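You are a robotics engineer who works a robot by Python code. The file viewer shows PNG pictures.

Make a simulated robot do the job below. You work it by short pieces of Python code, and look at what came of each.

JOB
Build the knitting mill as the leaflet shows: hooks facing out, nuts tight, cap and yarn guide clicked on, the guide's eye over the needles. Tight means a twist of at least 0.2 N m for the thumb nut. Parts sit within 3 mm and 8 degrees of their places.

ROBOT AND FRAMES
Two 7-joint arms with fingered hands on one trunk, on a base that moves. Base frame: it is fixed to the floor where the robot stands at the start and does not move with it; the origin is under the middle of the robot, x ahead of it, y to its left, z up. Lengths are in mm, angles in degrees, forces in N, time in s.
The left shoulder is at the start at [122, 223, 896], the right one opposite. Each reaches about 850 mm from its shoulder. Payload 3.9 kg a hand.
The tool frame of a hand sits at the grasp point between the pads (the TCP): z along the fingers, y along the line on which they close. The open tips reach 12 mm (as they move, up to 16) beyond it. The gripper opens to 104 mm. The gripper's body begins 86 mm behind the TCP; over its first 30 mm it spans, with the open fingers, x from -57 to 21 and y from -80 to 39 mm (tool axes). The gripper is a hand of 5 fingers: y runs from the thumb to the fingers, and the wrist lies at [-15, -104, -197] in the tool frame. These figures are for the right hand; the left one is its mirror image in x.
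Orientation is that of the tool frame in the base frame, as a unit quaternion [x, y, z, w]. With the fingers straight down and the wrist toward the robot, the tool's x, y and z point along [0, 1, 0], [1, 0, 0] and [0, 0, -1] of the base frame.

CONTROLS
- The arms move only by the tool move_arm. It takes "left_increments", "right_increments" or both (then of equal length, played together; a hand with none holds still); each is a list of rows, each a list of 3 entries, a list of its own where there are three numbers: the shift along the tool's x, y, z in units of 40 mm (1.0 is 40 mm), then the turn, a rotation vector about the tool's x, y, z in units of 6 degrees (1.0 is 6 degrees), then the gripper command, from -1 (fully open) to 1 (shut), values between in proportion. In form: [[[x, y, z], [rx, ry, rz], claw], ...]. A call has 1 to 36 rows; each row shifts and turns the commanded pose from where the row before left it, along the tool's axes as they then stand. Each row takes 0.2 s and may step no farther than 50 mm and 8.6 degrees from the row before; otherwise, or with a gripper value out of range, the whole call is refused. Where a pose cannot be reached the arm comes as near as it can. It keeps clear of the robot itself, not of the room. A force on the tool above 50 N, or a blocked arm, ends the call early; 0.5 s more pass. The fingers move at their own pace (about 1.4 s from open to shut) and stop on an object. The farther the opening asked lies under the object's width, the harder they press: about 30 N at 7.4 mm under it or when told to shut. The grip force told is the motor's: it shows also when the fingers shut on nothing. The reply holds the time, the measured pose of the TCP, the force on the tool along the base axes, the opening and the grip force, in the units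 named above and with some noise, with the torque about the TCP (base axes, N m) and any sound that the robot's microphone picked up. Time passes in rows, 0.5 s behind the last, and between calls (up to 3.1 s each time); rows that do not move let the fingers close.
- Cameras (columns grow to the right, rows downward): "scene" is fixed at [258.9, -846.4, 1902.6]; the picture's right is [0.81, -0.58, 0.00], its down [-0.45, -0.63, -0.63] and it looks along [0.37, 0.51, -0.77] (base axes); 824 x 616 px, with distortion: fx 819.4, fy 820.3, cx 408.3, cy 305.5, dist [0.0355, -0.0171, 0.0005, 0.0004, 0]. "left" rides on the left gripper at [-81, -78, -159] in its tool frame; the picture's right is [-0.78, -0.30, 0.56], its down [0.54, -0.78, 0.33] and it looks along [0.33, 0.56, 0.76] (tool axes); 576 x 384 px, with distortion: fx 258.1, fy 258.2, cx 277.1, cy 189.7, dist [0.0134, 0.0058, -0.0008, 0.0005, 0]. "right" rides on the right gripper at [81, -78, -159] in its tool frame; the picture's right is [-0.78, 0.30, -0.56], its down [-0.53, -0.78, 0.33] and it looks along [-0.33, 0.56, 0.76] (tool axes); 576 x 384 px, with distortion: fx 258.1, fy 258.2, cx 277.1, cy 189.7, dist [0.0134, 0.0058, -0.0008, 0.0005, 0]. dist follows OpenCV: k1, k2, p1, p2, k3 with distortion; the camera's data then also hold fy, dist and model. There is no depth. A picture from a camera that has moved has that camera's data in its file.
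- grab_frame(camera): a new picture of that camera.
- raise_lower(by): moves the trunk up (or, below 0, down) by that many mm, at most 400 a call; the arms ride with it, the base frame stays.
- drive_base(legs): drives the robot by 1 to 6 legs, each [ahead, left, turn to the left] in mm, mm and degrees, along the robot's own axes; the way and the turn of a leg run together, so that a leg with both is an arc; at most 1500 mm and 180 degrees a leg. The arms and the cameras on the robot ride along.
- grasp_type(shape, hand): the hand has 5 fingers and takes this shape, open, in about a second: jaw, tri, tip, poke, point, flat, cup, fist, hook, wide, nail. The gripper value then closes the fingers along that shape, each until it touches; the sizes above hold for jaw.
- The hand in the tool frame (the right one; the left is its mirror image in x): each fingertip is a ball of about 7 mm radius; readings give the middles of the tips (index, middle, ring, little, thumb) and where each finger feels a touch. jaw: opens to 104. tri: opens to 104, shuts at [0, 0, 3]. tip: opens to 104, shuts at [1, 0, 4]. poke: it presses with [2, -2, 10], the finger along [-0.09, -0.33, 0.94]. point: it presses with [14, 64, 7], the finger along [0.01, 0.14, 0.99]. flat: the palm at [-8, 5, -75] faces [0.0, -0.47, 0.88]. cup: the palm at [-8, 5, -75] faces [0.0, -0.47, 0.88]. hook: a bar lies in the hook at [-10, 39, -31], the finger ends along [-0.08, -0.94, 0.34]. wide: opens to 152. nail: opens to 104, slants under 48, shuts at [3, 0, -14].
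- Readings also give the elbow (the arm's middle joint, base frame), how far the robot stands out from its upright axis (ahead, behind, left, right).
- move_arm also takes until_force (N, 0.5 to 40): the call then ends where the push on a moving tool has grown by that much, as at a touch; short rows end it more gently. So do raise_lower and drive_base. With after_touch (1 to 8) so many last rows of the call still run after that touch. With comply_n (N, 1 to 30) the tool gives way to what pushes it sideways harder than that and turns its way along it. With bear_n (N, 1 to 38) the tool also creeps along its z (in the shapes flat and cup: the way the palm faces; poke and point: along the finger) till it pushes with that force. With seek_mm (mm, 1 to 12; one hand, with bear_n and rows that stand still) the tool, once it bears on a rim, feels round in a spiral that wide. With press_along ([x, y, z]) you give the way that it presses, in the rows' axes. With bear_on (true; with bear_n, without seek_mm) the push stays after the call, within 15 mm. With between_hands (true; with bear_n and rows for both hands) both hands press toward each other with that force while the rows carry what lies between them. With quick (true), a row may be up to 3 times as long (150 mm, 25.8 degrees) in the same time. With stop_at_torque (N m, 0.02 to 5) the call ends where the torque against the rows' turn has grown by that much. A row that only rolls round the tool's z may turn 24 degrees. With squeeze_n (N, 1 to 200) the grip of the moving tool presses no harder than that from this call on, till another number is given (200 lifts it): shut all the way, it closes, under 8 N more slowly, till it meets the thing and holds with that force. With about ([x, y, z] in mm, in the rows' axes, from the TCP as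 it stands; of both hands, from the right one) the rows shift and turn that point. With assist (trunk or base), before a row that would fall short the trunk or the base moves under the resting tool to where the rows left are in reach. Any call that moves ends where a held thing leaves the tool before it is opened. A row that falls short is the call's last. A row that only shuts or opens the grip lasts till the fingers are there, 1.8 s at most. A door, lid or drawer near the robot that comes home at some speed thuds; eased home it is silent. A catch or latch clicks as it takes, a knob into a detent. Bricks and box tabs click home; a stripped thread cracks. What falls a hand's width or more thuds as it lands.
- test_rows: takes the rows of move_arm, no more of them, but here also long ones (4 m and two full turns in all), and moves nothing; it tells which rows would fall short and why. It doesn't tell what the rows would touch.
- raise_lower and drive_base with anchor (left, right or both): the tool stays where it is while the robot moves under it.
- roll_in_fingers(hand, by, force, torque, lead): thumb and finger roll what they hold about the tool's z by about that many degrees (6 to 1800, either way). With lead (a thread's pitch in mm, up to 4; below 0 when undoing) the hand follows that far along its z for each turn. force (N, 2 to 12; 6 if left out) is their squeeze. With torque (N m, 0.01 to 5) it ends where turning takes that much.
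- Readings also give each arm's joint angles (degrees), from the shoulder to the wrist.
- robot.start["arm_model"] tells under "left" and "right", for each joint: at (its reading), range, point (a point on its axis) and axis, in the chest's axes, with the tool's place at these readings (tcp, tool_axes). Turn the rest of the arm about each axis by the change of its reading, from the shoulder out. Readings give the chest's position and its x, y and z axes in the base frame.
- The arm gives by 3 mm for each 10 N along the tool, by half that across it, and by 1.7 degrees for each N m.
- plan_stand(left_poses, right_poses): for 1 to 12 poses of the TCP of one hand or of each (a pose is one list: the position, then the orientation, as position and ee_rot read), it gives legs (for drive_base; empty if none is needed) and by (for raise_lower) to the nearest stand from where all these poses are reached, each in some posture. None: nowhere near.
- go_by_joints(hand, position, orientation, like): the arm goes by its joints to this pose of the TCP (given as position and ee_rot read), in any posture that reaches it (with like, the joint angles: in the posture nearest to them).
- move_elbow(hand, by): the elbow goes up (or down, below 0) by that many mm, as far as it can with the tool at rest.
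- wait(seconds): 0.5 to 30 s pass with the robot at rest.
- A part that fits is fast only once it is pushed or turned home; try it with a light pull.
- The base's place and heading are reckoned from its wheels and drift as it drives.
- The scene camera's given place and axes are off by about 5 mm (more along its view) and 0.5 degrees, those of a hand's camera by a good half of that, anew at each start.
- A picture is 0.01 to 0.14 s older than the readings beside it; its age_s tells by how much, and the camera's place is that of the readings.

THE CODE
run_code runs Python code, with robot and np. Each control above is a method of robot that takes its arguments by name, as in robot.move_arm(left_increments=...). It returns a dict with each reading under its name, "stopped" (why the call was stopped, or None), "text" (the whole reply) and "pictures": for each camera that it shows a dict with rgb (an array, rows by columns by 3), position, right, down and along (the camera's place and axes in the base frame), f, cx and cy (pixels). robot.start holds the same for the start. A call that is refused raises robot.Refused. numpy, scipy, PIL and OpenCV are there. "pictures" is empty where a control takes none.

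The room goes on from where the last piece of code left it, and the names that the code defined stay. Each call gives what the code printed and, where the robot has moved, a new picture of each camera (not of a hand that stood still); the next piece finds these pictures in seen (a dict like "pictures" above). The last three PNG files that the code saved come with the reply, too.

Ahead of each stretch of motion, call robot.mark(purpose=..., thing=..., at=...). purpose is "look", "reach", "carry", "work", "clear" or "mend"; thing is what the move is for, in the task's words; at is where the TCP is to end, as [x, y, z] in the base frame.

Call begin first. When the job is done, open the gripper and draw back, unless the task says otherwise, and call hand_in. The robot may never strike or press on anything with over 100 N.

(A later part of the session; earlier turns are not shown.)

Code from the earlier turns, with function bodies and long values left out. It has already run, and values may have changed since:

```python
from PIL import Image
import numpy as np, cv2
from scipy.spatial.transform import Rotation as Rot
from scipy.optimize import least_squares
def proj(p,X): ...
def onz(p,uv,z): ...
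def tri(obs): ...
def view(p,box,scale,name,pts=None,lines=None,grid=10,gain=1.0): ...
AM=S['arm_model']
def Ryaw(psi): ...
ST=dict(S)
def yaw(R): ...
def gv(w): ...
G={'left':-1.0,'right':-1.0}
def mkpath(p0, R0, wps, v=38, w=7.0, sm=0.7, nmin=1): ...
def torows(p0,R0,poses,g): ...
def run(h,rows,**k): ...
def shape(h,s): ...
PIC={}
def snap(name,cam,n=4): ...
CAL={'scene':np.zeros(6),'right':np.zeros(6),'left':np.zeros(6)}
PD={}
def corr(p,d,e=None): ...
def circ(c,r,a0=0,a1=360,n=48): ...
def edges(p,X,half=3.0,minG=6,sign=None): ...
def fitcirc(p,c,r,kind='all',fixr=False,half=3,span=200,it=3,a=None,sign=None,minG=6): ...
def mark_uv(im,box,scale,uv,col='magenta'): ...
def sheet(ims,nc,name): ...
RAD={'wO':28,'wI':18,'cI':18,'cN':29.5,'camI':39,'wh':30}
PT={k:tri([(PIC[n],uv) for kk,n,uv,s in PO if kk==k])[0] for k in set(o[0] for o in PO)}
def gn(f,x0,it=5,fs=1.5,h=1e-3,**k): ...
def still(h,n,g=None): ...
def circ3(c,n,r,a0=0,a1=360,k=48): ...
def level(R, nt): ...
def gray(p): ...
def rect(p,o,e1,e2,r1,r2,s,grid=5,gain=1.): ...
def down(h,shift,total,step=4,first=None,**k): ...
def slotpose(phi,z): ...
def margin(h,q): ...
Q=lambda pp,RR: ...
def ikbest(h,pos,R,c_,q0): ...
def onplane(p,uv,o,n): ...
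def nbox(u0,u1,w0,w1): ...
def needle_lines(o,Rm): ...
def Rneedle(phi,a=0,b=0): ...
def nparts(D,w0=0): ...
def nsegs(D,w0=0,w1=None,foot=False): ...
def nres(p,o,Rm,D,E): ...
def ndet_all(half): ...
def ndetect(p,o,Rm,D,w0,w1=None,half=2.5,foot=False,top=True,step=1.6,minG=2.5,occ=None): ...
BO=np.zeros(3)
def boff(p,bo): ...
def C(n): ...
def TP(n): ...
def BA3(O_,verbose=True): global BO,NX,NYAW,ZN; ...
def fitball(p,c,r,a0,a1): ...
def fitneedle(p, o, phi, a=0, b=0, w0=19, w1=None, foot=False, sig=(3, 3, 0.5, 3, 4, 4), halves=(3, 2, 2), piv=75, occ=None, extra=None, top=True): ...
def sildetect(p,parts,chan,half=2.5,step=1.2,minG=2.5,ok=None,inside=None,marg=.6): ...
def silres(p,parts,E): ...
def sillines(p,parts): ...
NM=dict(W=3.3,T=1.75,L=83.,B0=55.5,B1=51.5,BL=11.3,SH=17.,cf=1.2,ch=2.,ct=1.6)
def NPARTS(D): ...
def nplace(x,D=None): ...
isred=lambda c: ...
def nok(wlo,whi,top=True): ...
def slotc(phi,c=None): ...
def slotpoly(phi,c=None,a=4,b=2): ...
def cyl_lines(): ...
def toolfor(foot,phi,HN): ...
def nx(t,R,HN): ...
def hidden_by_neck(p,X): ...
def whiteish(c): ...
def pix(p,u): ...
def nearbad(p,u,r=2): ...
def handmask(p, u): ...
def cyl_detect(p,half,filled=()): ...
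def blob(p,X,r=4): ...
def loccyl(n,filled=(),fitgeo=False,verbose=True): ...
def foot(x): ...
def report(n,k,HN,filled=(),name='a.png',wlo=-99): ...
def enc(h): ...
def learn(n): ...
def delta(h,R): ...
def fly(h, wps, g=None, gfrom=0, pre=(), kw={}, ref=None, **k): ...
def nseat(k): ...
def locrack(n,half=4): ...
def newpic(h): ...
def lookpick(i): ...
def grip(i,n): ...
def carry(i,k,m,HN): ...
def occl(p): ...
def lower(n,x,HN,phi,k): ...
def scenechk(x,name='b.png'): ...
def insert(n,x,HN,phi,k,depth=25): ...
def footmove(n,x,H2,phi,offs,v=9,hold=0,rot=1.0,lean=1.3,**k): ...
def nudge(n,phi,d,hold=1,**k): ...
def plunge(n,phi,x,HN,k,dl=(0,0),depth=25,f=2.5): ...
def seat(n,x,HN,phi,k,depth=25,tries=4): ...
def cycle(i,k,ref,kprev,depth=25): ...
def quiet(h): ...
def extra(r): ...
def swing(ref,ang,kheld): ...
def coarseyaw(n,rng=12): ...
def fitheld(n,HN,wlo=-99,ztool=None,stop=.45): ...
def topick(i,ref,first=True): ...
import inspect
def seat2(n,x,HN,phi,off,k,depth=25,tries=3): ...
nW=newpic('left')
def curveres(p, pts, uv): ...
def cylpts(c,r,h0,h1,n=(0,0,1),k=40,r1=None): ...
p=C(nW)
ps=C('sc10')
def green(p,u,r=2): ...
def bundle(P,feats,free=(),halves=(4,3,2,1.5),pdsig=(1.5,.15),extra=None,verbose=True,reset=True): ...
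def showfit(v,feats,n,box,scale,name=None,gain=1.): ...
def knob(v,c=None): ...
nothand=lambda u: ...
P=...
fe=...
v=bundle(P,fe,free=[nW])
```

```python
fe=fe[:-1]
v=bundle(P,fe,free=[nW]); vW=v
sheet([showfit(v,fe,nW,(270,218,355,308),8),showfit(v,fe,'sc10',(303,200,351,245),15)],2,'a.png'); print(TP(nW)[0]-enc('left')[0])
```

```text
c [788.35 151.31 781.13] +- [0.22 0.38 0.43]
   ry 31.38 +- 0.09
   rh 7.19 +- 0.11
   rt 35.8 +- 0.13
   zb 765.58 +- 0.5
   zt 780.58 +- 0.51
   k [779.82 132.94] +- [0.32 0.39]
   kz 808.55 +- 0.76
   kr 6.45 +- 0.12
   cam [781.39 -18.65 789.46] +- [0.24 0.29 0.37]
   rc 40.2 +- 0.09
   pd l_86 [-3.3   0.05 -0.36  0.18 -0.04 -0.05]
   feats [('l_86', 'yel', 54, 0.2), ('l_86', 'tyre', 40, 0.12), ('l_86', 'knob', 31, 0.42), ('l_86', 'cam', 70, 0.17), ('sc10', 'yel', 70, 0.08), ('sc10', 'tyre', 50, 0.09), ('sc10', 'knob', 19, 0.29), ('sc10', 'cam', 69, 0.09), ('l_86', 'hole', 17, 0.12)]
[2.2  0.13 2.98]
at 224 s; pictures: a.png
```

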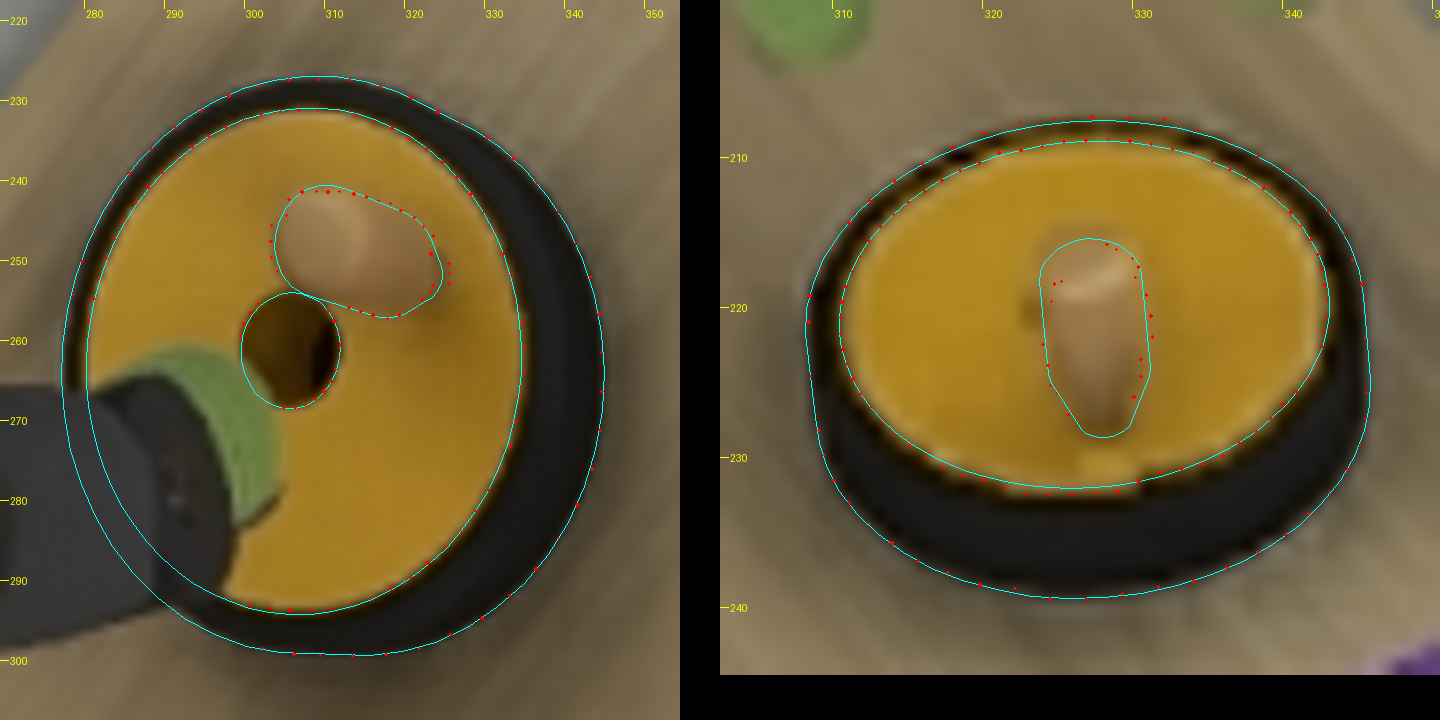

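```python
ims=[]
for n_ in['l_68','l_74','l_77','l_85','l_71','sc10']:
    q=C(n_); u=proj(q,PT['axle']-[0,0,12])[0]; s=16 if n_!='sc10' else 11
    ims.append(view(q,(int(u[0])-s,int(u[1])-s,int(u[0])+s,int(u[1])+s),480/(2*s),None,pts=[PT['axle'],PT['axle']-[0,0,29.6]],gain=1.4))
sheet(ims,3,'a.png'); print(NM); print([k for k in PIC])
```

```text
{'W': 3.2, 'T': 1.85, 'L': np.float64(84.53082251190804), 'B0': np.float64(54.98634206007481), 'B1': 50.8, 'BL': 11.7, 'SH': np.float64(18.292900922803963), 'cf': np.float64(1.3701263841505624), 'ch': np.float64(1.8324041189794957), 'ct': np.float64(1.3809051526197191)}
['sc0', 'r0', 'l0', 'r1', 'sc1', 'r2', 'sc2', 'r3', 'r4', 'r5', 'r6', 'r7', 'r8', 'r9', 'r10', 'r11', 'r12', 'sc3', 'r13', 'r14', 'r15', 'r16', 'sc4', 'r17', 'sc5', 'r18', 'l1', 'sc6', 'r19', 'l2', 'sc7', 'l3', 'l4', 'l5', 'sc8', 'l6', 'sc9', 'l7', 'l8', 'l9', 'l_11', 'l_12', 'l_13', 'l_14', 'l_15', 'l_16', 'l_17', 'l_18', 'l_19', 'l_20', 'l_21', 'l_22', 'l_23', 'l_24', 'l_25', 'l_26', 'l_27', 'l_28', 'l_29', 'l_30', 'l_31', 'l_32', 'l_33', 'l_34', 'l_35', 'l_36', 'l_37', 'l_38', 'l_39', 'l_40', 'l_41', 'l_42', 'l_43', 'l_44', 'l_45', 'l_46', 'l_47', 'l_48', 'l_49', 'l_50', 'l_51', 'l_52', 'l_53', 'l_54', 'l_55', 'l_56', 'l_57', 'l_58', 'l_59', 'l_60', 'l_61', 'l_62', 'l_63', 'l_64', 'l_65', 'l_66', 'l_67', 'l_68', 'l_69', 'l_70', 'l_71', 'l_72', 'l_73', 'l_74', 'l_75', 'l_76', 'l_77', 'l_78', 'l_79', 'l_80', 'l_81', 'l_82', 'l_83', 'l_84', 'l_85', 'l_86', 'sc10']
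at 224 s; pictures: a.png
```

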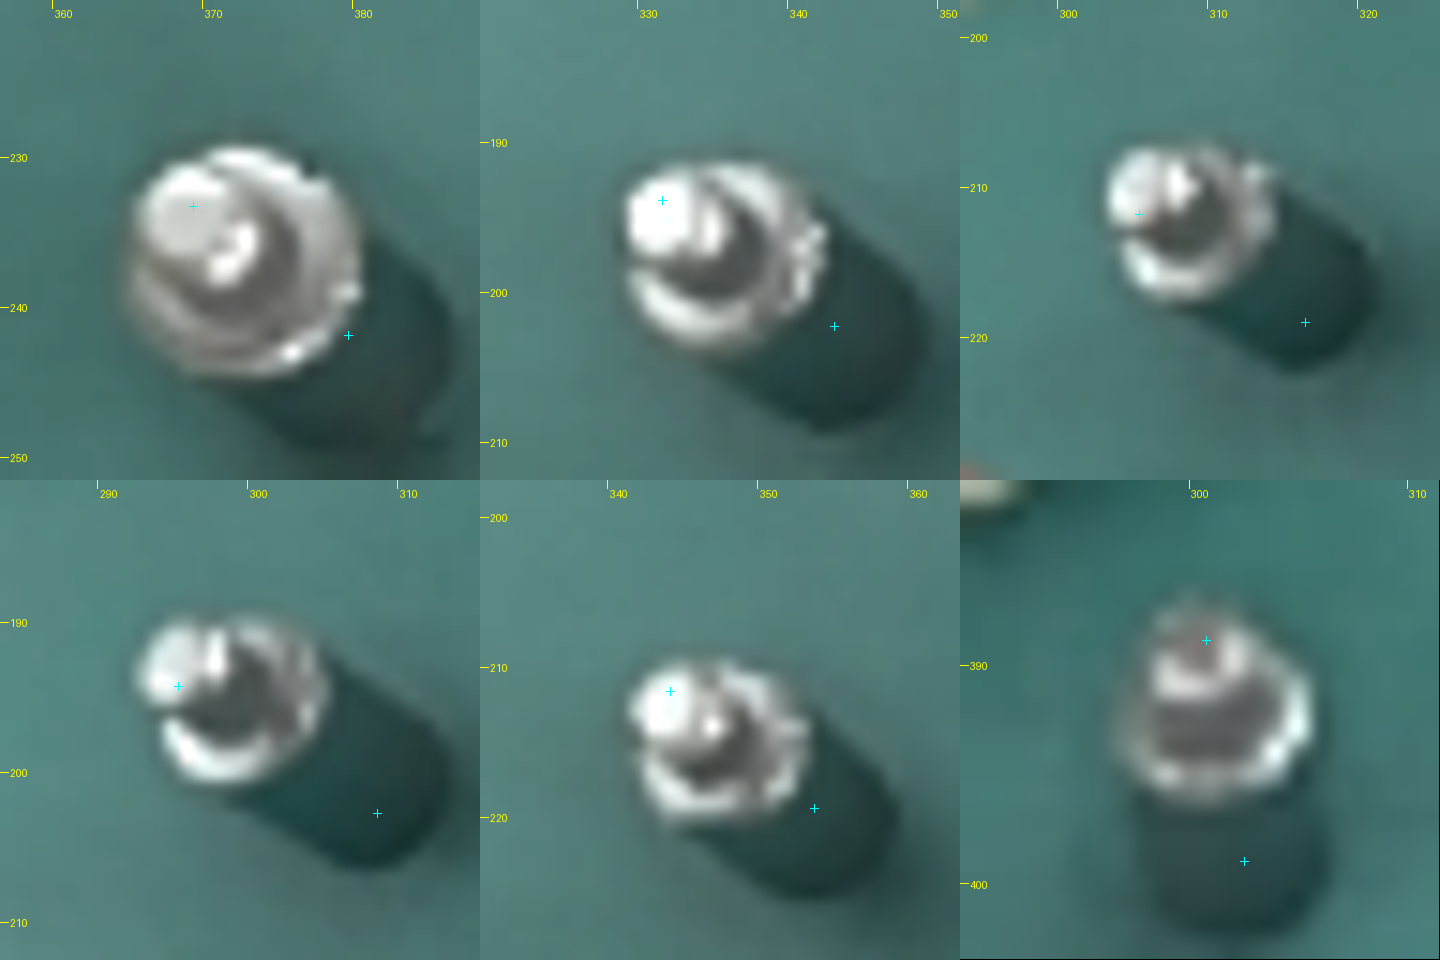

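```python
def axle(v): 
    c=np.r_[v['a'],0]
    return [np.r_[cylpts(c,v['ar'],v['zb0'],v['z1'],k=24),circ3(c+[0,0,v['z1']+2.2],[0,0,1],v['ar']-2.2,k=25)[:-1]],cylpts(c,v['pr'],v['z1'],v['zp'],k=16)]
P=dict(a=(PT['axle'][:2],.7),ar=(6.8,1),zb0=(778.5,1),z1=(798,3),pr=(2.6,1),zp=(808,2))
names=['l_68','l_74','l_71','l_85','l_77','l_67','l_72','l_78']; keep={n_:PD[n_].copy() for n_ in names}; fe=[]
for n_ in names+['sc10']:
    fe+=[dict(n=n_,kind='s',t='ax',f=axle,minG=3,step=1.,half=2.5)]
    fe+=[dict(n=n_,kind='c',t='rim',f=(lambda v,n_=n_:(lambda a:circ(np.r_[v['a'],v['z1']],v['ar'],a-70,a+70,n=14))(np.degrees(np.arctan2(*(C(n_)['position'][:2]-PT['axle'][:2])[::-1])))),half=2.5)]
    if n_!='sc10':
        q=C(n_); fe.append(dict(n=n_,kind='p',t='nB',f=lambda v:PT['nB'],uv=blob(q,PT['nB'],6),sig=.7))
fe=[F for F in fe if F['kind']!='p' or F['uv'] is not None]
v=bundle(P,fe,free=names,halves=(2.5,2,1.5),reset=False); vA=v
ims=[]
for n_ in['l_68','l_74','l_77','l_85','l_71','sc10']:
    q=C(n_); u=proj(q,PT['axle']-[0,0,12])[0]; s=16 if n_!='sc10' else 11
    ims.append(showfit(v,fe,n_,(int(u[0])-s,int(u[1])-s,int(u[0])+s,int(u[1])+s),480/(2*s),gain=1.4))
sheet(ims,3,'a.png')
```

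```text
a [ 539.67 -168.6 ] +- [0.17 0.25]
   ar 6.63 +- 0.03
   zb0 777.97 +- 0.45
   z1 798.3 +- 0.42
   pr 2.93 +- 0.13
   zp 808.14 +- 0.48
   pd l_68 [ 0.42 -1.02  0.82  0.01 -0.07  0.04]
   pd l_74 [-2.3   0.    0.15  0.01  0.04  0.01]
   pd l_71 [-0.81  0.55  0.07  0.06  0.05 -0.  ]
   pd l_85 [-2.08  1.42 -0.15  0.01  0.12  0.05]
   pd l_77 [-2.12  3.02  0.19  0.02  0.12  0.06]
   pd l_67 [ 0.86 -1.15 -0.17 -0.01  0.04  0.06]
   pd l_72 [-1.44  0.35  1.52  0.12  0.13  0.01]
   pd l_78 [-0.85  2.15  0.34  0.01  0.07  0.07]
   feats [('l_68', 'ax', 37, 0.29), ('l_68', 'rim', 14, 0.11), ('l_68', 'nB', 2, 0.39), ('l_74', 'ax', 42, 0.24), ('l_74', 'rim', 14, 0.37), ('l_74', 'nB', 2, 0.82), ('l_71', 'ax', 41, 0.15), ('l_71', 'rim', 14, 0.3), ('l_71', 'nB', 2, 0.9), ('l_85', 'ax', 46, 0.18), ('l_85', 'rim', 14, 0.26), ('l_85', 'nB', 2, 3.61), ('l_77', 'ax', 44, 0.25), ('l_77', 'rim', 14, 0.13), ('l_77', 'nB', 2, 3.96), ('l_67', 'ax', 38, 0.19), ('l_67', 'rim', 14, 0.22), ('l_67', 'nB', 2, 0.65), ('l_72', 'ax', 38, 0.19), ('l_72', 'rim', 14, 0.51), ('l_72', 'nB', 2, 0.67), ('l_78', 'ax', 46, 0.22), ('l_78', 'rim', 14, 0.26), ('l_78', 'nB', 2, 3.79), ('sc10', 'ax', 38, 0.32), ('sc10', 'rim', 14, 0.2)]
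at 224 s; pictures: a.png
```

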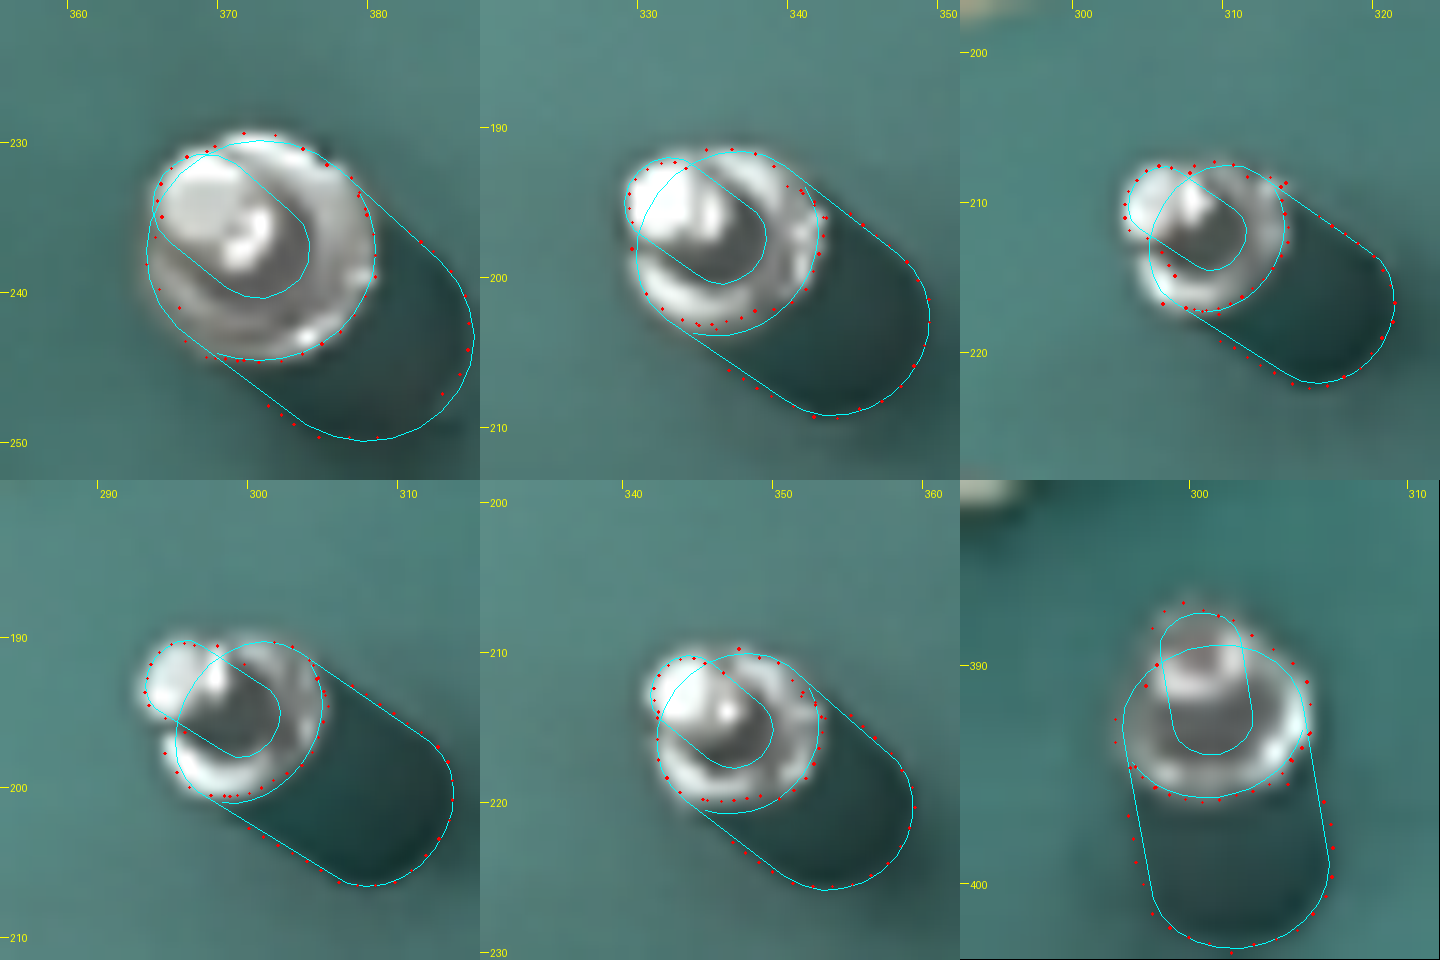

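```python
PT['axle']=np.r_[vA['a'],808.1]; PT['wh']=vW['c'].copy(); learn(nW)
kn=np.r_[vW['k'],801.]; ang=np.degrees(np.arctan2(*(vW['k']-vW['c'][:2])[::-1])); Rg=Ryaw(ang+90); tg=kn-Rg@[2,0,3.5]; print(ang,tg)
robot.mark(purpose='reach',thing='crank wheel',at=tg.tolist())
shape('left','tri')
fly('left',[(tg+[0,0,25],Rg,16),(tg,Rg,10)],g=gv(30),ref=nW,kw=dict(until_force=5))
print(ST['left_fingertips']); nW2=newpic('left')
```

```text
-114.89688468477095 [778.98 131.12 804.5 ]
[[-8.8, 58.4, 3.3], [10.4, 54.7, 3.9], [24.5, -7.7, -54.5], [36.5, -7.8, -62.2], [0.6, -58.7, 1.8]]
left [777.17 128.99 799.54] yaw -24.5 F [-1.2, 0.2, 0.4] w 29.3 grip 0.2 q [118  38 -76  44  93 -69 -20] 
[[-7.9, 22.0, 3.5], [9.1, 21.8, 3.7], [24.5, -7.7, -54.5], [35.1, -8.2, -62.1], [0.3, -23.1, 3.9]]
at 229 s; pictures: scene, left
```

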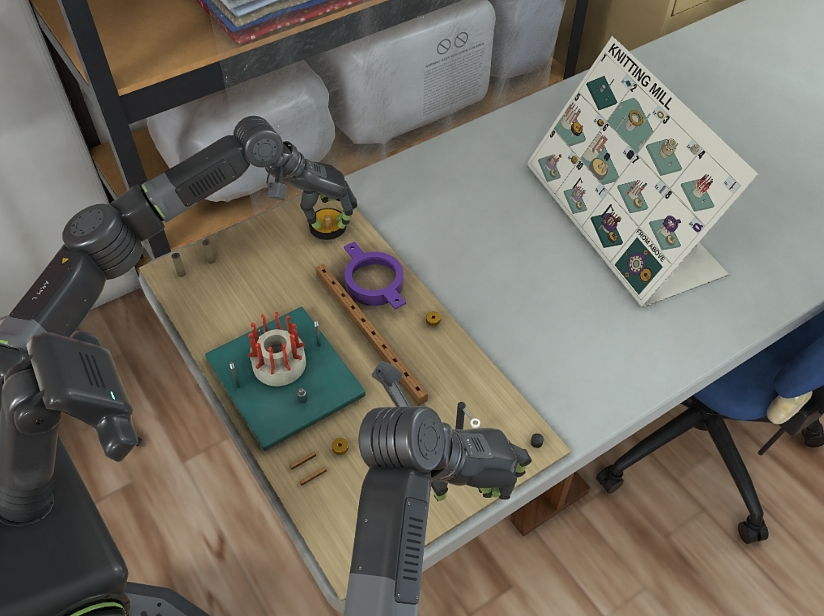

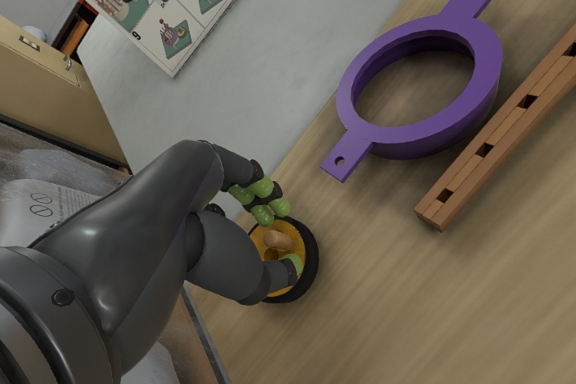

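```python
WH=dict(vW)
def wheelfeats(n_,ok,withcam=True):
    fe=[dict(n=n_,kind='c',t='yel',f=lambda v:circ(WH['c'],WH['ry'],n=70),ok=ok),
        dict(n=n_,kind='s',t='tyre',f=lambda v:[cylpts(np.r_[WH['c'][:2],0],WH['rt'],WH['zb'],WH['zt'],k=48)],ok=ok,chan=[.33,.33,.33],step=2.),
        dict(n=n_,kind='s',t='knob',f=lambda v:knob(WH),ok=lambda u:u[1]<250,half=2.5,sig=.8,minG=3)]
    if withcam: fe.append(dict(n=n_,kind='c',t='cam',f=lambda v:circ(WH['cam'],WH['rc'],n=70),sig=.7))
    return fe
fe=wheelfeats(nW2,lambda u:u[0]>293 or (u[1]>296 and u[0]>275))
v=bundle(dict(z=(0,1)),fe,free=[nW2]); showfit(v,fe,nW2,(225,180,335,315),7,'a.png')
t,R=TP(nW2); print('knob in tool',R.T@(kn-t),t-enc('left')[0])
```

```text
z 0.0 +- 1.0
   pd l_87 [-4.69 -1.72 -0.58  0.33 -0.19 -0.19]
   feats [('l_87', 'yel', 16, 0.33), ('l_87', 'tyre', 44, 0.11), ('l_87', 'knob', 42, 0.48), ('l_87', 'cam', 70, 0.16)]
knob in tool [ 2.94 -1.15  1.68] [3.34 0.33 3.95]
at 229 s; pictures: a.png
```

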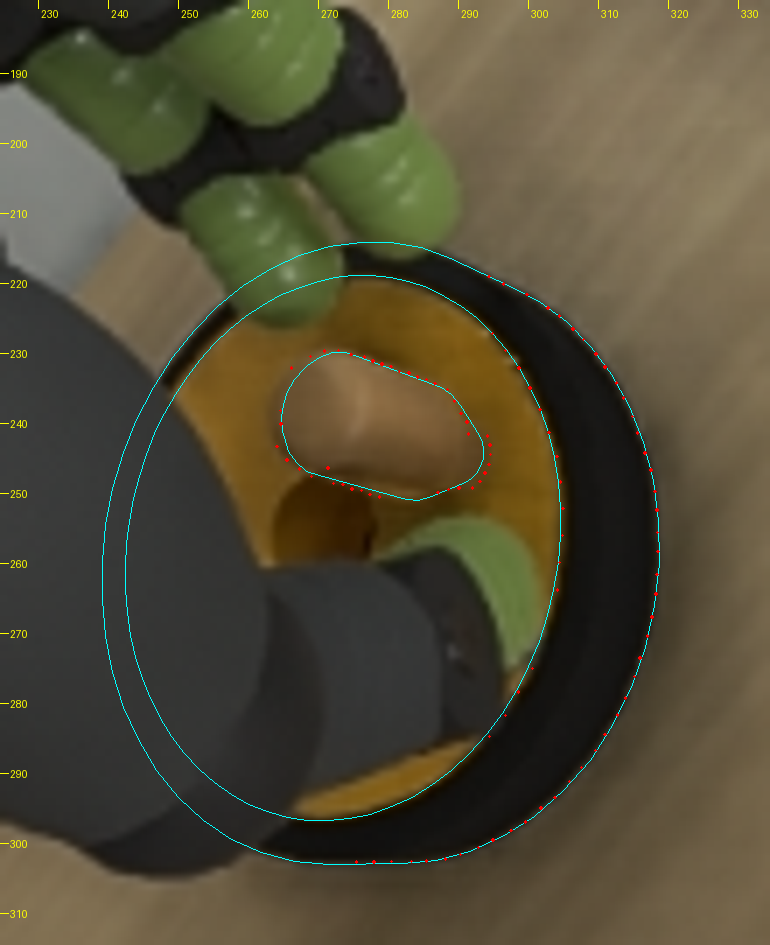

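```python
d=R@np.array([2.2,-.6,0]); robot.mark(purpose='reach',thing='crank wheel',at=(t+d).tolist())
run('left',torows(t,R,[(t+d,R)],G['left'])+still('left',1)+still('left',1,1.0),squeeze_n=22)
print(ST['left_fingertips']); nW3=newpic('left'); snap('sc11','scene',6)
sheet([view(C(nW3),(225,180,335,315),6,None),view(C('sc11'),(295,185,365,250),10,None)],2,'a.png')
```

```text
left [776.35 132.46 799.5 ] yaw -24.5 F [-0.4, -0.5, 0.1] w 5.7 grip 22.2 q [118  38 -76  43  93 -69 -21] 
  >> left_mean force: [0.06, 0.05, -0.22] | left_touch: [[-5.3, 3.2, 4.3], [5.9, 2.8, 2.6], -, -, [0.2, -7.0, 2.1]] | right_mean force: [0.06, 0.02, -0.11]
[[-9.1, 6.3, 3.9], [9.2, 7.2, 2.7], [25.1, -7.2, -58.0], [36.3, -8.4, -64.0], [-0.2, -12.4, 2.0]]
at 231 s; pictures: scene, left, a.png
```

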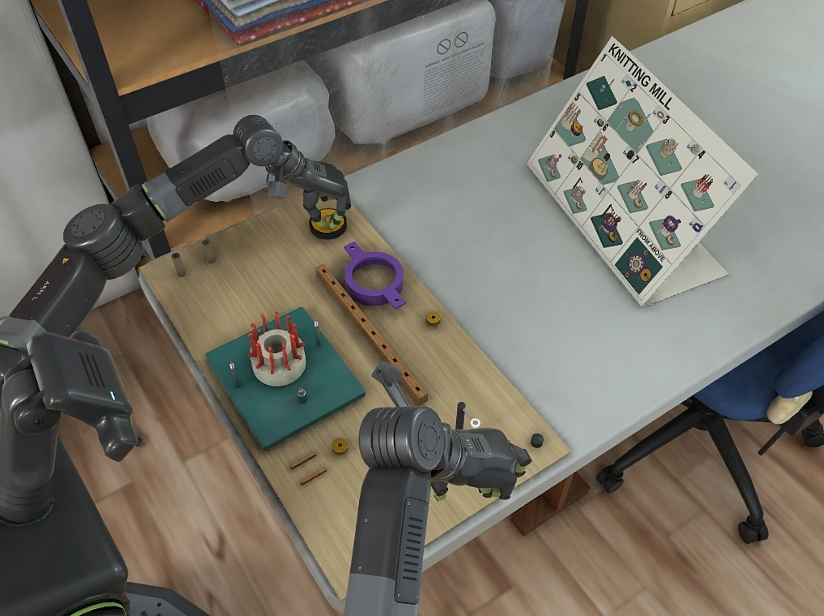

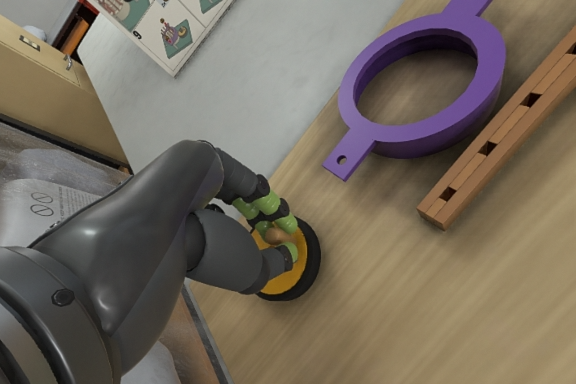

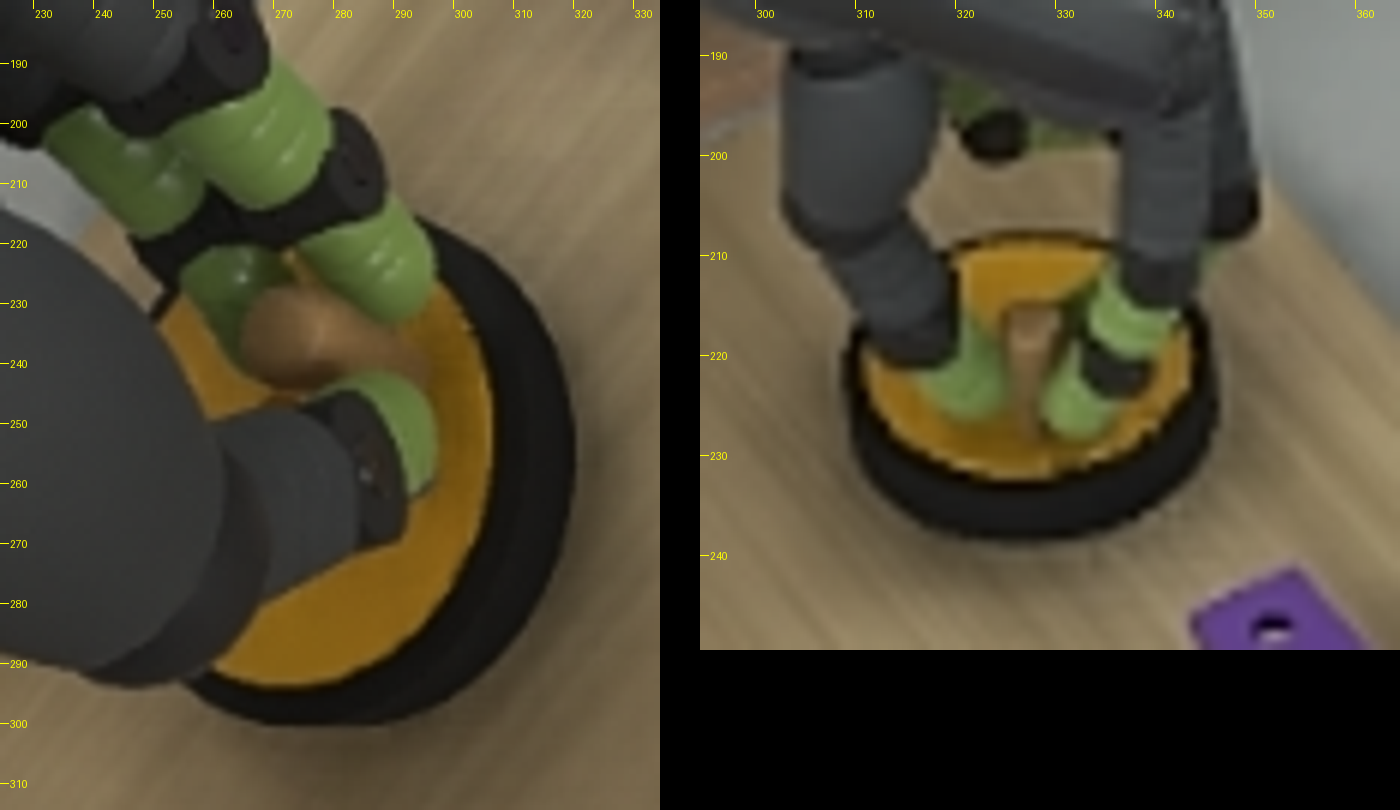

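```python
def nrm(a): return np.array([np.sin(np.radians(a[0])),np.sin(np.radians(a[1])),np.sqrt(1-np.sum(np.sin(np.radians(a))**2))])
def heldwheel(n_,ok):
    return [dict(n=n_,kind='c',t='yel',f=lambda v:circ3(v['c'],nrm(v['tl']),WH['ry'],k=70),ok=ok),
            dict(n=n_,kind='s',t='tyre',f=lambda v:[cylpts(v['c'],WH['rt'],WH['zb']-WH['c'][2],WH['zt']-WH['c'][2],nrm(v['tl']),k=48)],ok=ok,chan=[.33,.33,.33],step=2.)]
okL=lambda u:(u[0]>298 and u[1]>222) or (u[1]>280 and u[0]>266)
okS=lambda u:u[1]>223
fe=heldwheel(nW3,okL)+heldwheel('sc11',okS)+[dict(n=nW3,kind='c',t='cam',f=lambda v:circ(WH['cam'],WH['rc'],n=70),sig=.7)]
v=bundle(dict(c=(WH['c'],[3,3,.3]),tl=([0,0],1)),fe,free=[nW3]); t,R=TP(nW3)
HW=(R.T@(v['c']-t),R.T@nrm(v['tl'])); print('wheel in tool',HW)
kd=v['c'][:2]-(t+R@[0,0,3])[:2]; kang=np.degrees(np.arctan2(-kd[1],-kd[0])); print('knob dir',kang)
Rt=level(Rot.from_euler('z',-92.5-kang,degrees=True).as_matrix()@R,HW[1])
cw=np.r_[PT['axle'][:2]+[0,-3],817+21.6]; tg=cw-Rt@HW[0]; print(tg,yaw(Rt))
robot.mark(purpose='carry',thing='crank wheel',at=(tg-[0,-3,38]).tolist())
fly('left',[(t+[0,0,14],R,9),(t+[-5,-10,55],R,22),([735,-40,885],Ryaw(-15)),([660,-195,890],Rt),(tg+[12,-10,14],Rt,25),(tg,Rt,12)],ref=nW3,v=32)
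nW4=newpic('left'); snap('sc12','scene',8)
```

```text
c [789.18 150.76 781.29] +- [0.19 0.23 0.26]
   tl [-0.38 -0.36] +- [0.35 0.38]
   pd l_88 [-4.48 -3.64 -0.18  0.24 -0.07 -0.23]
   feats [('l_88', 'yel', 26, 0.14), ('l_88', 'tyre', 44, 0.06), ('sc11', 'yel', 29, 0.1), ('sc11', 'tyre', 27, 0.18), ('l_88', 'cam', 70, 0.25)]
wheel in tool (array([21.07,  0.25, 21.85]), array([-0.01, -0.01, -1.  ]))
knob dir -114.86179549715143
[ 538.85 -192.48  860.61] -2.1952223172434593
left [ 535.99 -191.9   859.17] yaw -2.2 F [-0.1, -0.4, -0.8] w 0.0 grip 22.0 q [134  25 -84 111  76 -93  83] 
  >> left_touch: [[-4.2, 11.1, -13.9], [8.0, 14.8, -12.8], -, -, -]
at 236 s; pictures: scene, left
```

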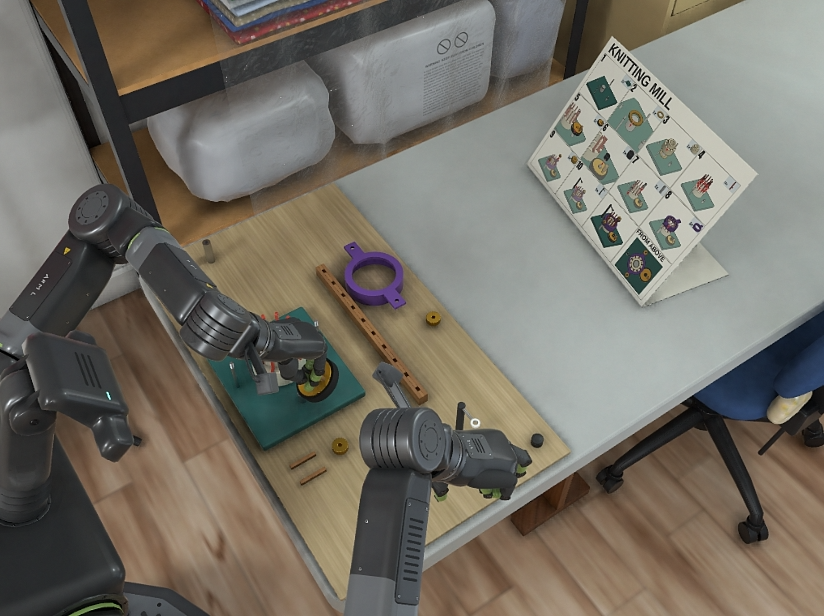

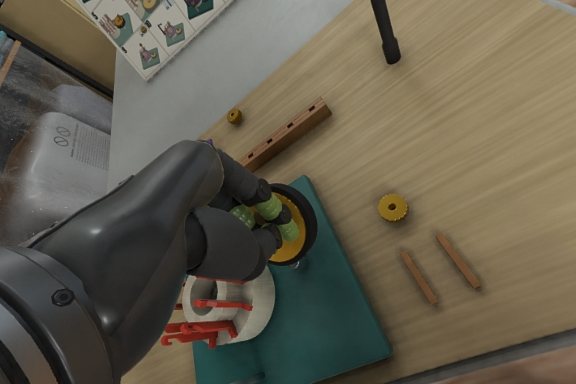

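```python
print(ST['left_fingertips'],ST['left_touch']); 
sheet([view(C(nW4),(215,165,335,285),6,None,gain=1.4),view(C('sc12'),(280,340,350,410),10.3,None,gain=1.3)],2,'a.png')
rp=newpic('right'); Image.fromarray(PIC[rp]['rgb']).resize((1152,768),Image.BICUBIC).save('b.png')
```

```text
[[-8.4, -1.3, 1.7], [11.2, -3.6, 0.3], [25.2, -5.3, -66.5], [37.3, -6.5, -70.2], [1.1, 6.5, -3.2]] [[-4.2, 11.1, -13.9], [8.0, 14.8, -12.8], None, None, None]
at 236 s; pictures: a.png, b.png
```

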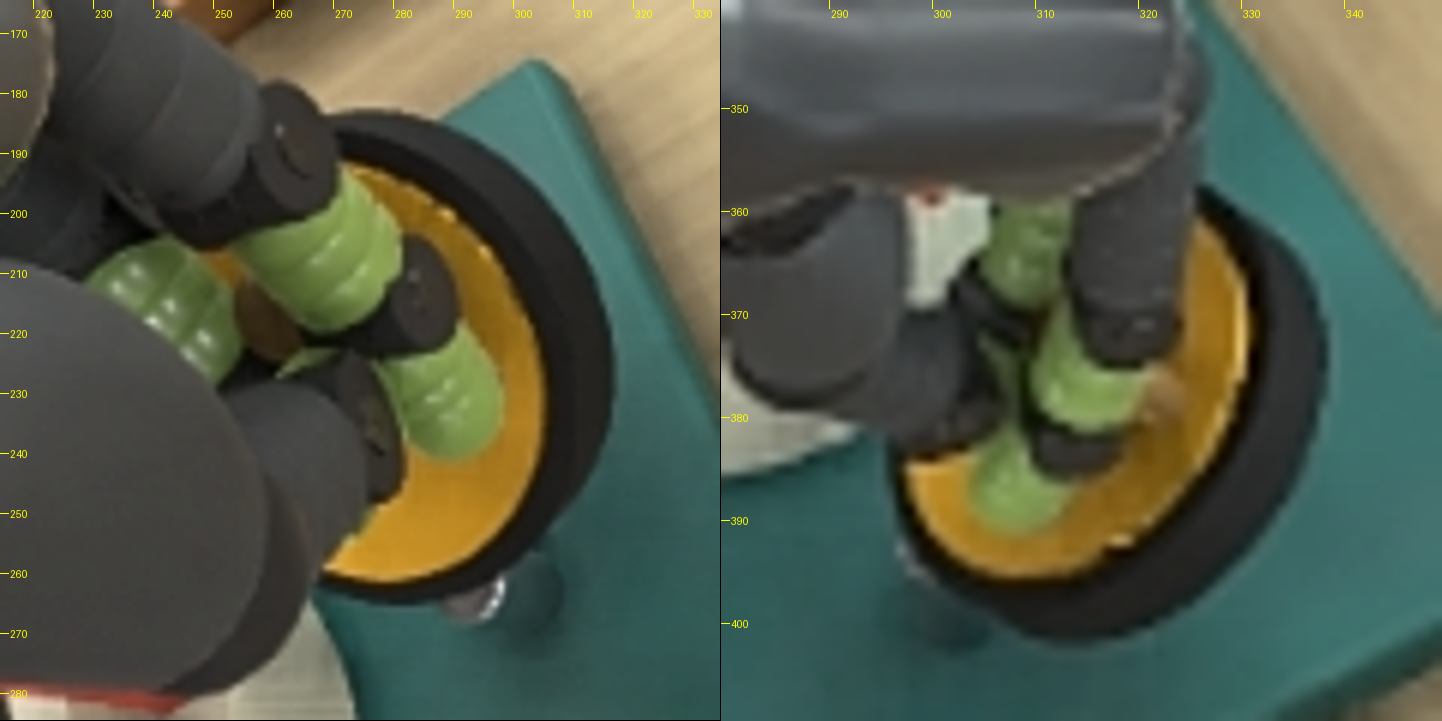

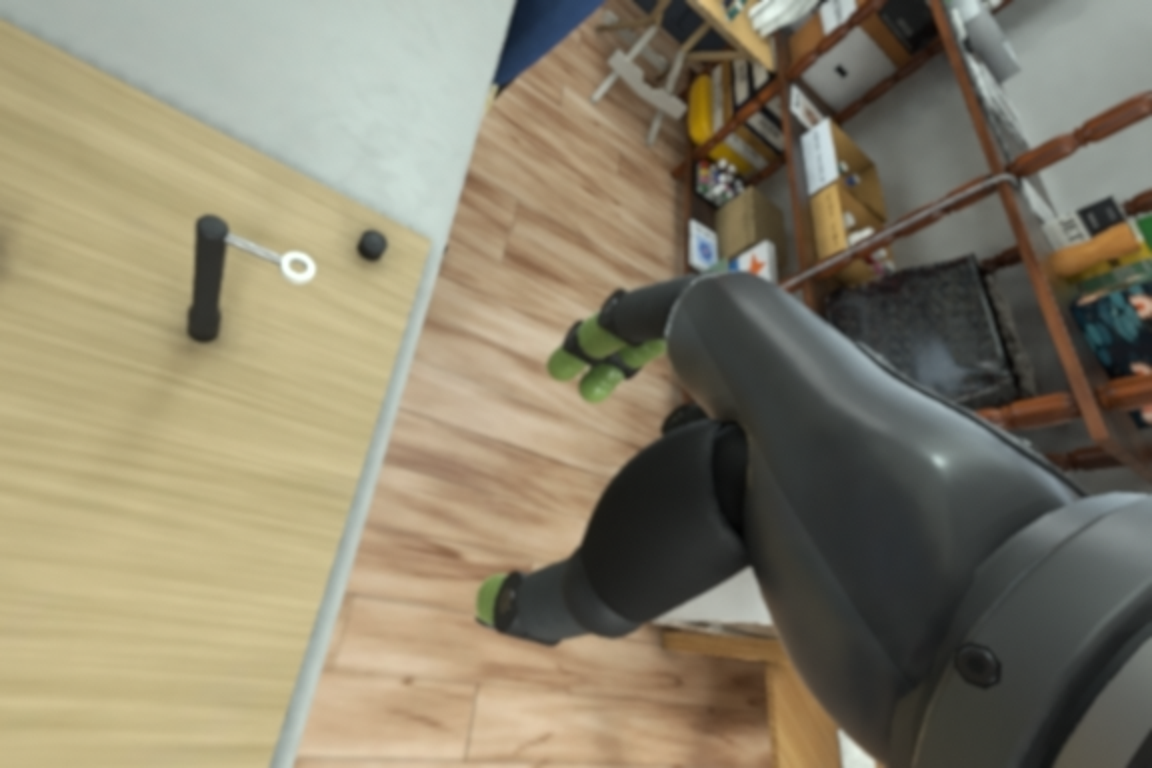

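```python
PD[nW4]=np.zeros(6); p=C(nW4); ps=C('sc12')
uL=np.array([(271,191),(280,194.5),(290,201),(298,211),(303,222),(305,234),(303,245),(297,254),(288,259.5),(278,261),(269,259)],float)
uS=np.array([(325.5,360),(328.5,364),(330.5,370),(330.3,376),(328,383),(323,389),(317,393),(309,395.3),(302,394),(298.5,390),(297,385)],float)
t,R=TP(nW4)
def f(x): 
    cc=circ3(x[:3],nrm(x[3:5]),WH['ry'],k=90); return np.r_[curveres(p,cc,uL),curveres(ps,cc,uS)]
best=[]
for tl in([-35,0],[-30,20],[-30,-20],[0,30]):
    o=least_squares(f,np.r_[t+[20,10,-15],tl]); best.append((o.cost,o.x)); print(o.cost,o.x)
x=min(best,key=lambda a:a[0])[1]
okL=lambda u:(u[0]>270 and u[1]<200+(u[0]-270)*1.2) or u[0]>299 or (u[1]>250 and u[0]>272 and not(285<u[0]<301 and u[1]>261))
okS=lambda u:u[0]>326 or (u[1]>386 and u[0]>298)
fe=heldwheel(nW4,okL)+heldwheel('sc12',okS)+[dict(n=nW4,kind='p',t='nB',f=lambda v:PT['nB'],uv=blob(p,PT['nB'],6),sig=.7)]
v=bundle(dict(c=(x[:3],5),tl=(x[3:5],10)),fe,free=[nW4]); t,R=TP(nW4)
HW=(R.T@(v['c']-t),R.T@nrm(v['tl'])); print('wheel in tool',HW,t,t-enc('left')[0])
sheet([showfit(v,fe,nW4,(215,165,335,285),6),showfit(v,fe,'sc12',(280,340,350,410),10.3)],2,'a.png')
```

```text
2.6364331331615363 [ 560.45 -178.82  834.57  -25.83   12.84]
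2.6364331328498394 [ 560.45 -178.82  834.57  -25.83   12.84]
2.6364331335822877 [ 560.45 -178.82  834.57  -25.83   12.84]
2.6364331330274275 [ 560.45 -178.82  834.57  -25.83   12.84]
   c [ 560.55 -180.04  838.34] +- [0.28 0.5  0.87]
   tl [-28.15  11.78] +- [0.35 0.35]
   pd l_89 [-0.55 -1.48  0.92  0.01  0.06 -0.01]
   feats [('l_89', 'yel', 35, 0.12), ('l_89', 'tyre', 45, 0.13), ('sc12', 'yel', 40, 0.11), ('sc12', 'tyre', 33, 0.12), ('l_89', 'nB', 2, 0.15)]
wheel in tool (array([14.06, 21.9 , 20.73]), array([ 0.18, -0.49, -0.86])) [ 538.3  -193.08  859.37] [ 3.06 -0.98  0.43]
at 236 s; pictures: a.png
```

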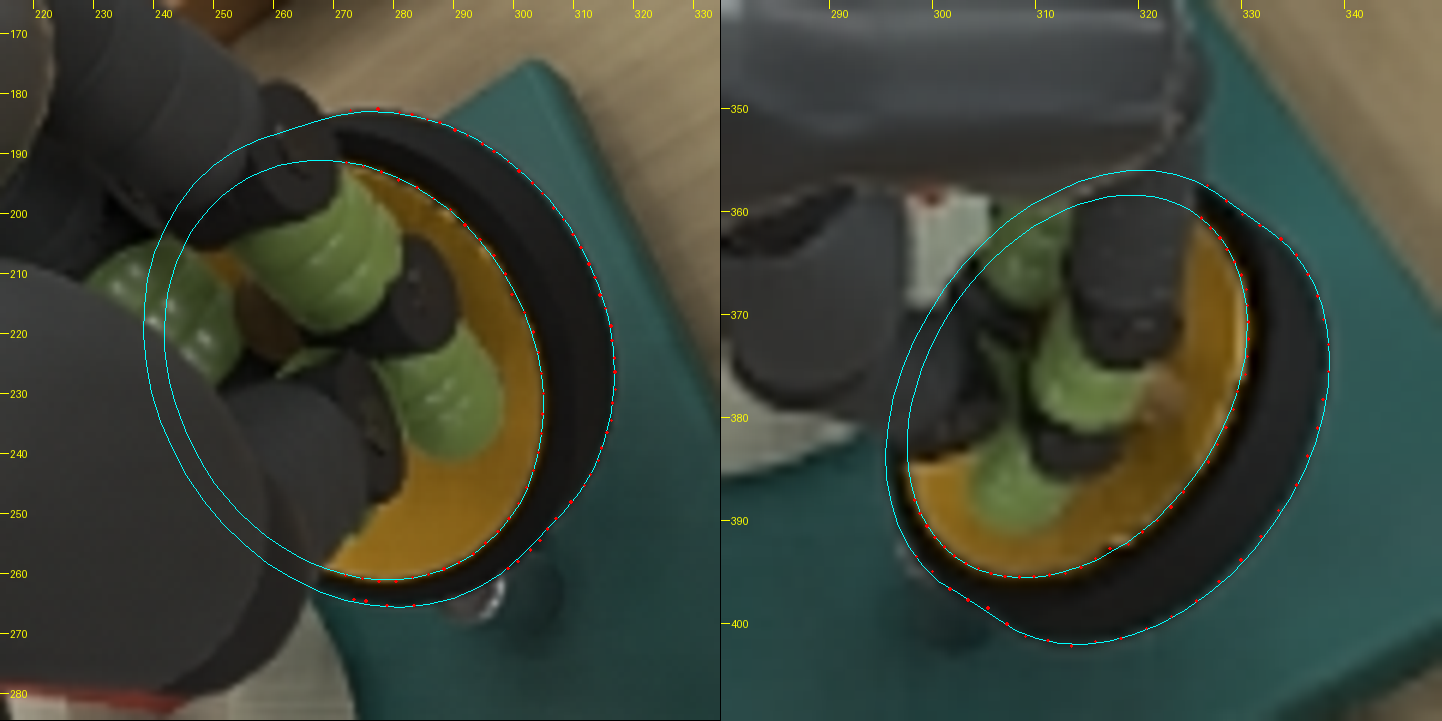

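```python
cW=v['c'].copy(); nWv=nrm(v['tl'])
ts=np.mean([ST['left_touch'][0],ST['left_touch'][1]],0); kd=ts-HW[0]; kd-=(kd@HW[1])*HW[1]; print('knob offset in tool',kd,np.linalg.norm(kd))
for h_ in(2,6,10): X=onplane(C('sc12'),np.array([322.,378.5]),cW+h_*nWv,nWv); e=R.T@(np.ravel(X)-cW-h_*nWv); print(h_,e,np.linalg.norm(e))
KD=kd/np.linalg.norm(kd)
def wheelpose(c,kdir):
    Rl=level(R,HW[1]); a=Rl@KD; Rt=Rot.from_euler('z',kdir-np.degrees(np.arctan2(a[1],a[0])),degrees=True).as_matrix()@Rl
    return np.array(c)-Rt@HW[0],Rt
print(AM['left']['range'],ST['left_joint_angles'] if 'left_joint_angles' in ST else [k for k in ST])
t0,R0=enc('left')
for kdir in(-70,-80,-92.5,-105,-120,-135):
    tg,Rt=wheelpose(np.r_[PT['axle'][:2],840],kdir); t2,_=wheelpose(np.r_[PT['axle'][:2],800],kdir); d0=t-t0
    rows=torows(t0,R0,mkpath(t0,R0,[(tg-d0,Rt),(t2-d0,Rt)],w=6),G['left']); tr=robot.test_rows(left_increments=rows); print(kdir,yaw(Rt),tg,len(rows),tr['text'][:420])
```

```text
knob offset in tool [-17.75   6.28  -7.28] 20.18847059119978
2 [-15.95   7.29  -7.47] 19.060629359045013
6 [-19.6    7.94  -8.6 ] 22.833155321985767
10 [-23.26   8.59  -9.74] 26.636982551379464
[[-66.0, 170.0], [-23.0, 147.0], [-147.0, 147.0], [2.0, 144.0], [-164.0, 164.0], [-115.0, 115.0], [-172.0, 172.0]] ['stopped', 'text', 'time', 'left_position', 'left_ee_rot', 'left_wrist_force', 'left_wrist_torque', 'left_gripper_width', 'left_finger_force', 'left_shape', 'left_fingertips', 'left_joint angles', 'left_elbow', 'right_position', 'right_ee_rot', 'right_wrist_force', 'right_wrist_torque', 'right_gripper_width', 'right_finger_force', 'right_shape', 'right_fingertips', 'right_joint angles', 'right_elbow', 'trunk travel left (down, up)', 'robot x, y, heading', 'stands out', 'chest position', 'chest axes', 'pictures',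 'arm_model', "right joints allow a turn about the tool's z of", 'left_mean force', 'right_mean force', 'right_touch', 'stopped in row 4 (right hand)', 'stopped in row 5 (right hand)', 'stopped in row 3 (right hand)', "left joints allow a turn about the tool's z of", 'left_touch', 'stopped in row 7 (left hand)', 'stopped in row 4 (left hand)', 'stopped in row 5 (left hand)', 'stopped in row 3 (left hand)']
-70 -0.8485194704915408 [ 528.73 -186.44  865.87] 8 every row is in reach
left fingertips at the last pose, as now bent (base frame): [[524.0, -191.0, 823.0], [525.0, -172.0, 829.0], [556.0, -173.0, 889.0], [559.0, -162.0, 895.0], [533.0, -185.0, 825.0]]
-80 -10.848519470491542 [ 525.8  -184.27  865.87] 9 every row is in reach
left fingertips at the last pose, as now bent (base frame): [[520.0, -189.0, 823.0], [525.0, -170.0, 829.0], [555.0, -177.0, 889.0], [559.0, -166.0, 895.0], [530.0, -184.0, 825.0]]
-92.5 -23.348519470491546 [ 522.73 -180.9   865.87] 10 every row is in reach
left fingertips at the last pose, as now bent (base frame): [[515.0, -184.0, 823.0], [524.0, -167.0, 829.0], [552.0, -180.0, 889.0], [558.0, -171.0, 895.0], [527.0, -182.0, 825.0]]
-105 -35.84851947049154 [ 520.47 -176.94  865.87] 11 every row is in reach
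left fingertips at the last pose, as now bent (base frame): [[512.0, -179.0, 823.0], [524.0, -164.0, 829.0], [549.0, -183.0, 889.0], [557.0, -175.0, 895.0], [524.0, -179.0, 825.0]]
-120 -50.84851947049154 [ 518.97 -171.69  865.87] 13 every row is in reach
left fingertips at the last pose, as now bent (base frame): [[509.0, -172.0, 823.0], [525.0, -161.0, 829.0], [544.0, -185.0, 889.0], [554.0, -180.0, 895.0], [521.0, -175.0, 825.0]]
-135 -65.84851947049155 [ 518.88 -166.23  865.87] 15 every row is in reach
left fingertips at the last pose, as now bent (base frame): [[509.0, -164.0, 823.0], [527.0, -157.0, 829.0], [539.0, -186.0, 889.0], [550.0, -184.0, 895.0], [519.0, -170.0, 825.0]]
at 236 s; pictures: scene
```

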